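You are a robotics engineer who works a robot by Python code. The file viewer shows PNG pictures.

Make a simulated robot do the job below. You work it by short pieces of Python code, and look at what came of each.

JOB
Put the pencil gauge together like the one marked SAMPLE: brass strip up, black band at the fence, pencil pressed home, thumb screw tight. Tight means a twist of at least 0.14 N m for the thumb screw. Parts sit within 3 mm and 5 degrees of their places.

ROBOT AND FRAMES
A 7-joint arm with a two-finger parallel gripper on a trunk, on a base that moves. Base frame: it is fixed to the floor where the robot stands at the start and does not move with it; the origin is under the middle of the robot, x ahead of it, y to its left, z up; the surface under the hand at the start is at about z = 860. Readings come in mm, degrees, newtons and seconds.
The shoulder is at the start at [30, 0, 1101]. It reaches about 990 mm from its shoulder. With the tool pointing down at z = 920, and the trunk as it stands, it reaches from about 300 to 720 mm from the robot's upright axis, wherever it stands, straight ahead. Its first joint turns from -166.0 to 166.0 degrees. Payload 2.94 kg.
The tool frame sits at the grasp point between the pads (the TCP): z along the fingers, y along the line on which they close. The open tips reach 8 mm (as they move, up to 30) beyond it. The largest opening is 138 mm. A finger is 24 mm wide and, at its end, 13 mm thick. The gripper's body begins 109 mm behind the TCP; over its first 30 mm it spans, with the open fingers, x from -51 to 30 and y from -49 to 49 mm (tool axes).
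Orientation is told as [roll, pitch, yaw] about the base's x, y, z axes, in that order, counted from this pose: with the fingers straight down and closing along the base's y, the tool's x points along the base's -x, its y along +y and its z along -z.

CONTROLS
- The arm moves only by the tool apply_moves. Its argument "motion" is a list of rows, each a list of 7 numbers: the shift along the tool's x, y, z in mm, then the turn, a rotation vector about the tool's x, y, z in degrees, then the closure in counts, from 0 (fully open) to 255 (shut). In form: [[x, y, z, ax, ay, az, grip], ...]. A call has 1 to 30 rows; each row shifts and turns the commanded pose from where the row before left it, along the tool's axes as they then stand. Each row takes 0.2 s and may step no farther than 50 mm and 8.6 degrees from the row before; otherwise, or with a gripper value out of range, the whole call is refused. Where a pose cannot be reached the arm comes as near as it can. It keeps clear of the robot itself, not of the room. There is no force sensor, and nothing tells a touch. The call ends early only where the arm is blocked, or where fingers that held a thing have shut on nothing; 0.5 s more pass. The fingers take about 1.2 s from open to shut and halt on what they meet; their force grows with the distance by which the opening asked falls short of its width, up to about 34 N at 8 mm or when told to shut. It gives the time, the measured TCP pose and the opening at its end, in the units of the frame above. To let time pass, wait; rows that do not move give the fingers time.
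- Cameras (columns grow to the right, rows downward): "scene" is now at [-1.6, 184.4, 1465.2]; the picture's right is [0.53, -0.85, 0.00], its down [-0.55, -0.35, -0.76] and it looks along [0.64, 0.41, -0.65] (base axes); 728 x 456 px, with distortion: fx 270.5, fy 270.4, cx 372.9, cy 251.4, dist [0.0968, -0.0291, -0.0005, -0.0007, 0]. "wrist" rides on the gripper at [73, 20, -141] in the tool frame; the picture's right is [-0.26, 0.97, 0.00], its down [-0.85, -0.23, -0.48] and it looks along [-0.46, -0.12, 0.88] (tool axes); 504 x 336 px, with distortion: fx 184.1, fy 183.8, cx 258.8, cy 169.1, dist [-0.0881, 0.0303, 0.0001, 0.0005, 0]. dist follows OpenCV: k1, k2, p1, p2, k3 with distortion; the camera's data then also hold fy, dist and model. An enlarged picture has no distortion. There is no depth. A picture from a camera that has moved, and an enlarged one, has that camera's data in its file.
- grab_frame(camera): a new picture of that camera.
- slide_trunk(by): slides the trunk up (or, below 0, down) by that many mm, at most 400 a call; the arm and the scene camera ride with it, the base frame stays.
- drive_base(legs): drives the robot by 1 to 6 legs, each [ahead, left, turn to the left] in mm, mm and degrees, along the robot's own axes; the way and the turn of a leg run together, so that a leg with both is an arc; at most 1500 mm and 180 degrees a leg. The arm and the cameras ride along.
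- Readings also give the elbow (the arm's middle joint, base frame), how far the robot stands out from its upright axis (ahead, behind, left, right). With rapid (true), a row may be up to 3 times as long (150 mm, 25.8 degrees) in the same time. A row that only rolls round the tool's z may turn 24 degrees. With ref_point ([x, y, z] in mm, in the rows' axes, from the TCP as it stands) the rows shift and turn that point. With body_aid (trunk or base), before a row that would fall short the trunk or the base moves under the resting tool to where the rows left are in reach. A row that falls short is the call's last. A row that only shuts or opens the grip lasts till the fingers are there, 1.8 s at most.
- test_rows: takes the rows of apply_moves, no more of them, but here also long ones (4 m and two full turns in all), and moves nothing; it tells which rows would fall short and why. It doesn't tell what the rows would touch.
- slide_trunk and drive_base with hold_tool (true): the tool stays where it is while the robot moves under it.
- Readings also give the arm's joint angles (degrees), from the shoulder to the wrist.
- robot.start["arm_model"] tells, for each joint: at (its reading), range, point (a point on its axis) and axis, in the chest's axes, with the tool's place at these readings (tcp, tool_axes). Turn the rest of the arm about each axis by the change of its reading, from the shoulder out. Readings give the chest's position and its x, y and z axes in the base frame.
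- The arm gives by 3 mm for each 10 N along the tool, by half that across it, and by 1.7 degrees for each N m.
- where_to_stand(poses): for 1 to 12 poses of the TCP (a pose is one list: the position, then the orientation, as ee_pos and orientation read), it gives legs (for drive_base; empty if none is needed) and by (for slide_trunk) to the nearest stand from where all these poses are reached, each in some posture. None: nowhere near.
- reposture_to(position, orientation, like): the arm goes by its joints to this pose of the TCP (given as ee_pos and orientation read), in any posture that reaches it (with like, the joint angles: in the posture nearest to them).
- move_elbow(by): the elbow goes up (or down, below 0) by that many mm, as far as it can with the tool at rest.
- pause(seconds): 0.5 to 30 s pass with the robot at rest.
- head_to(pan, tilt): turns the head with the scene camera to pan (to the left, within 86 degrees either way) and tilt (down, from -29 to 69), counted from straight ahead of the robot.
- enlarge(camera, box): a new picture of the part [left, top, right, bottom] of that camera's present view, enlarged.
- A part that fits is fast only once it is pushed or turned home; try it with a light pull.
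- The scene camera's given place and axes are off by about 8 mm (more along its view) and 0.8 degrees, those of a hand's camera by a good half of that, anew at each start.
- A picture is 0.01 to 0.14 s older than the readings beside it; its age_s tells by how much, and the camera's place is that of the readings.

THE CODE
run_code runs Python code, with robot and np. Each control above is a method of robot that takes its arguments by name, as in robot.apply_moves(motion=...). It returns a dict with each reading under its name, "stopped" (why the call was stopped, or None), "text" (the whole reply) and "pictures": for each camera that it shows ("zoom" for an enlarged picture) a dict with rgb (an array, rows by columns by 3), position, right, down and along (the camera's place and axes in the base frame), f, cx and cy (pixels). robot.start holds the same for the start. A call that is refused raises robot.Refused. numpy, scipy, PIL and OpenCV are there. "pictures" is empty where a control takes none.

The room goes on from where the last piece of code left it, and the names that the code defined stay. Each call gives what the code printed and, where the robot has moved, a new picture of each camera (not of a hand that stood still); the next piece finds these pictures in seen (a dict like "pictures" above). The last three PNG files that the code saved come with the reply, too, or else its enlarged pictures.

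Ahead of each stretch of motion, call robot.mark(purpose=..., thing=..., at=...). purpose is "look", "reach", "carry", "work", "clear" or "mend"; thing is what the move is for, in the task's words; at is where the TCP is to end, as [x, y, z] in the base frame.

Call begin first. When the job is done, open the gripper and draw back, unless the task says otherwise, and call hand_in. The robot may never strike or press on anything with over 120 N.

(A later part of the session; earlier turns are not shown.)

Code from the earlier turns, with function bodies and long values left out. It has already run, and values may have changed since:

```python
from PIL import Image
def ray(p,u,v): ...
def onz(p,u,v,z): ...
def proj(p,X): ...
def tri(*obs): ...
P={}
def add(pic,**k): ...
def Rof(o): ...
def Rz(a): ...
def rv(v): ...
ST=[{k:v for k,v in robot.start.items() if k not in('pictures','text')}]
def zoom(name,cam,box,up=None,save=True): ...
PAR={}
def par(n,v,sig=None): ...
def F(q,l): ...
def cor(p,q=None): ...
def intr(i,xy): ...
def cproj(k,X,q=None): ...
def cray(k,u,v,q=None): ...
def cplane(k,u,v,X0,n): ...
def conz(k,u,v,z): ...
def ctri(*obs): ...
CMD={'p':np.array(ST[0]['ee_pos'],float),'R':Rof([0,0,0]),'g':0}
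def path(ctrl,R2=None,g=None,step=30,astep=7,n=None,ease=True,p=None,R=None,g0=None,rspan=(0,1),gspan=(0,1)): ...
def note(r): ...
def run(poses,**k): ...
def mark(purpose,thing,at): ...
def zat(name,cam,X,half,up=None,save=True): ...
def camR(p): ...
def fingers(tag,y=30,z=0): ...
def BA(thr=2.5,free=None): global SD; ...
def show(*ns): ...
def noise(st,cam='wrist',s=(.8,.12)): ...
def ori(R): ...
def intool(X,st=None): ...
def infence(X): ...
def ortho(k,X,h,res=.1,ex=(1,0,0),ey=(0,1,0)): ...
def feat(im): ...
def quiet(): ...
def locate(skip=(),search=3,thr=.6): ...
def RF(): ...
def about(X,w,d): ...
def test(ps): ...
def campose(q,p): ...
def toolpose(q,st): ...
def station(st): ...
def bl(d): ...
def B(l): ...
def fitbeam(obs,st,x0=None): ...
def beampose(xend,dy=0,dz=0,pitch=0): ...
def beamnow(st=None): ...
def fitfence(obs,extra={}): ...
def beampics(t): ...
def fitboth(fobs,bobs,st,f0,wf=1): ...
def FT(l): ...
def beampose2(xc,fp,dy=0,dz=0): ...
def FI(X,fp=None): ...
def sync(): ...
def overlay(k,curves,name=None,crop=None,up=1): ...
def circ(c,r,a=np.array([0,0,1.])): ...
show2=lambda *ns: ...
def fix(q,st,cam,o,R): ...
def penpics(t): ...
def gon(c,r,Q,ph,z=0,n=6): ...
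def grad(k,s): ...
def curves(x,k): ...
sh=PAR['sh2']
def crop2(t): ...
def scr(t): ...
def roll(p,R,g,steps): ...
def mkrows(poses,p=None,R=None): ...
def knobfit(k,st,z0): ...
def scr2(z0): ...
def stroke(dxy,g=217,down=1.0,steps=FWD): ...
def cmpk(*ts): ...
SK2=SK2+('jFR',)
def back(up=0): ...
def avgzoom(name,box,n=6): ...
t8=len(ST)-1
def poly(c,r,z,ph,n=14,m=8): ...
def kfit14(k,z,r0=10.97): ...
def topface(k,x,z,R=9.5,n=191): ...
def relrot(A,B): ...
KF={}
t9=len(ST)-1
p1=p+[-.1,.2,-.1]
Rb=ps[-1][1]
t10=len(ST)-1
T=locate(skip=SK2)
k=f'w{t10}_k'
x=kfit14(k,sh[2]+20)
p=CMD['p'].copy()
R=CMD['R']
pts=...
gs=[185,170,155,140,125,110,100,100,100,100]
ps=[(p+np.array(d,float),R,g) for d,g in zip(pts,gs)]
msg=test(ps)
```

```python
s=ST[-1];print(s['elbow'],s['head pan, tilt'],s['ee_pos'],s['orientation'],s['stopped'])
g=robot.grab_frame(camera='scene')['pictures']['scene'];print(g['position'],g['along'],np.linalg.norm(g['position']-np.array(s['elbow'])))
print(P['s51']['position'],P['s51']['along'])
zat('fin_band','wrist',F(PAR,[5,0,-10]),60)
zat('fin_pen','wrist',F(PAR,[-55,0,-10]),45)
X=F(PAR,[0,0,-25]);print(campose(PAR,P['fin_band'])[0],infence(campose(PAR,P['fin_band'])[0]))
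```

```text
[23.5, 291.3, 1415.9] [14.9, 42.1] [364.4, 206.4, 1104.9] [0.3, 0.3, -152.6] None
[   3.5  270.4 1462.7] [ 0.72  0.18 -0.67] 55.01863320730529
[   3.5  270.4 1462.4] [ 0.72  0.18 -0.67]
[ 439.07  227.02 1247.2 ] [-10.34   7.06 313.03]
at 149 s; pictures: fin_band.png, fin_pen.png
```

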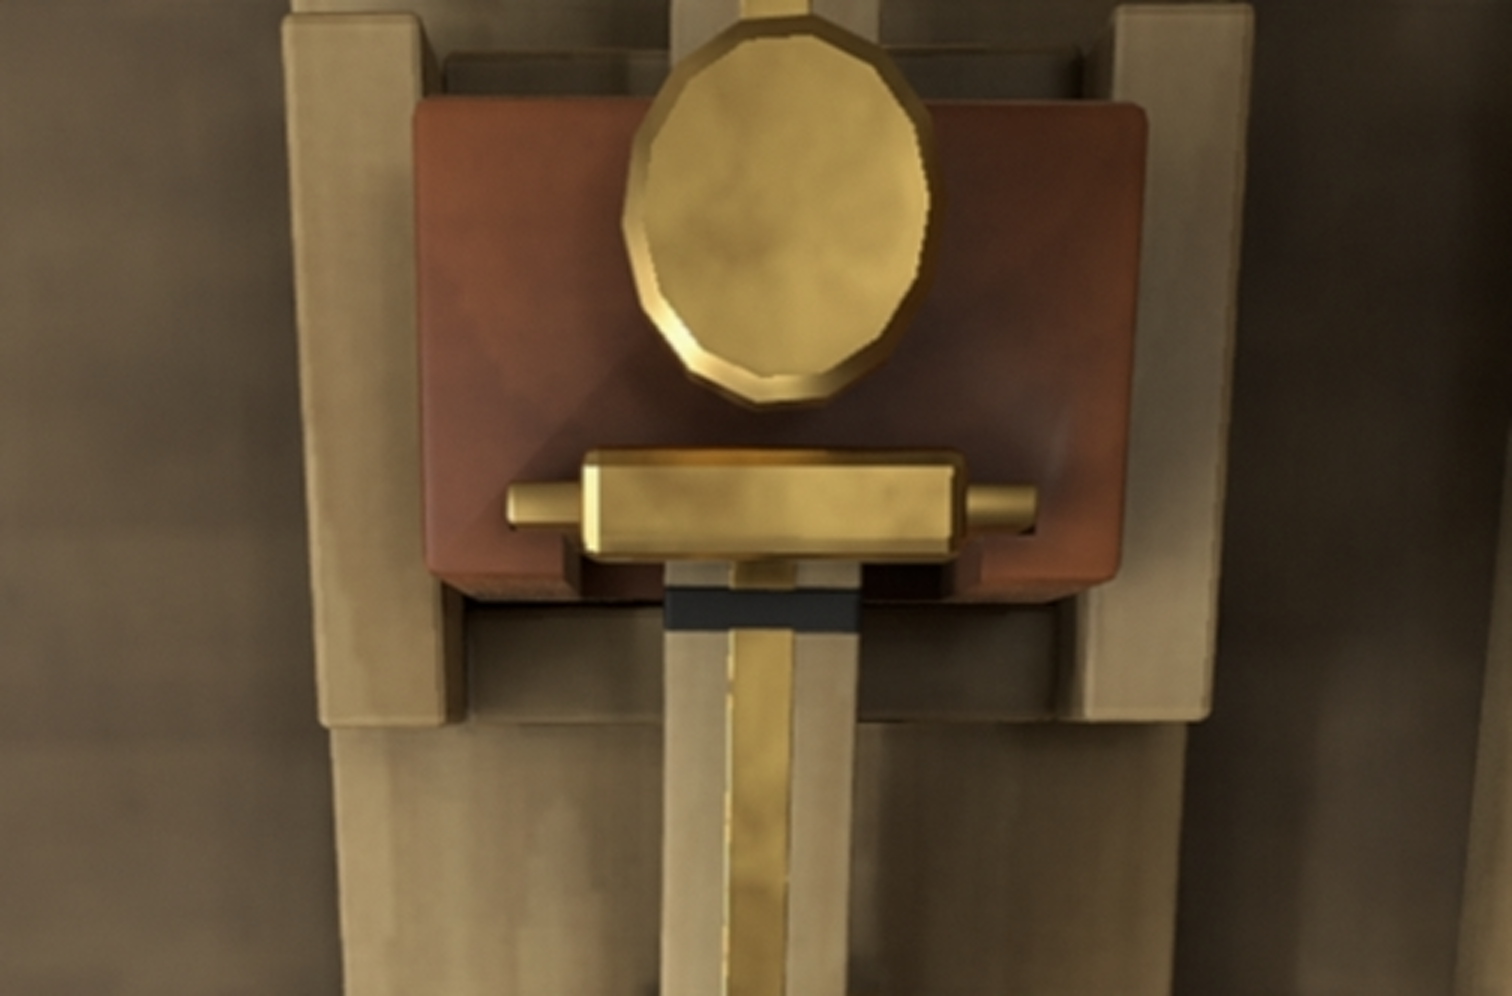

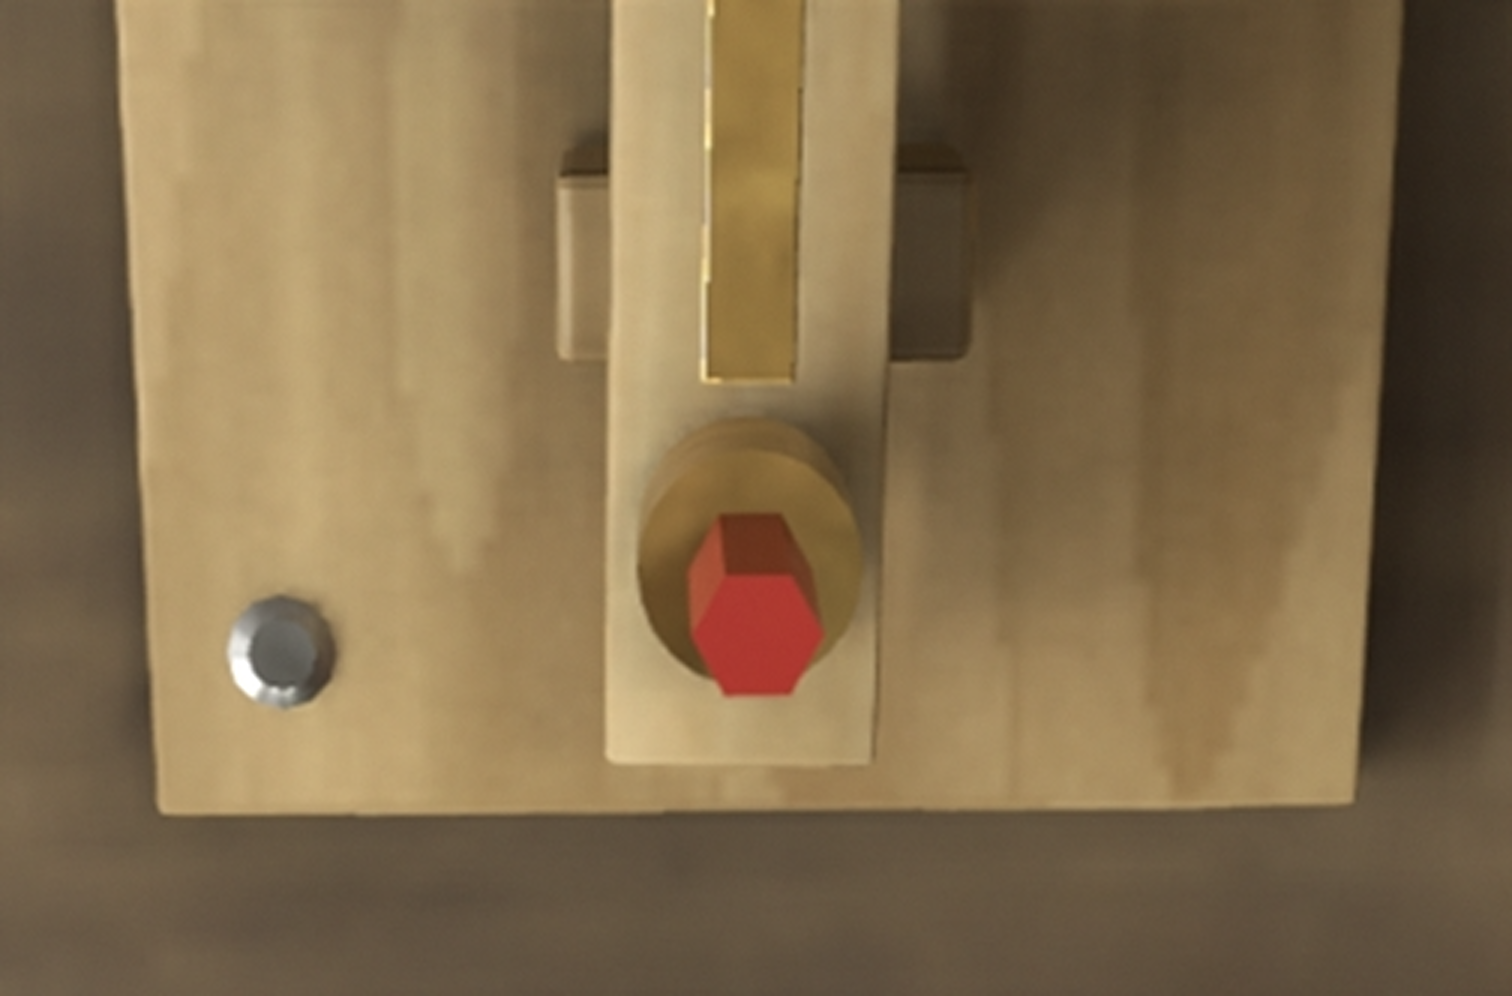

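Request:
hand_in()

```text
Handed in.
```

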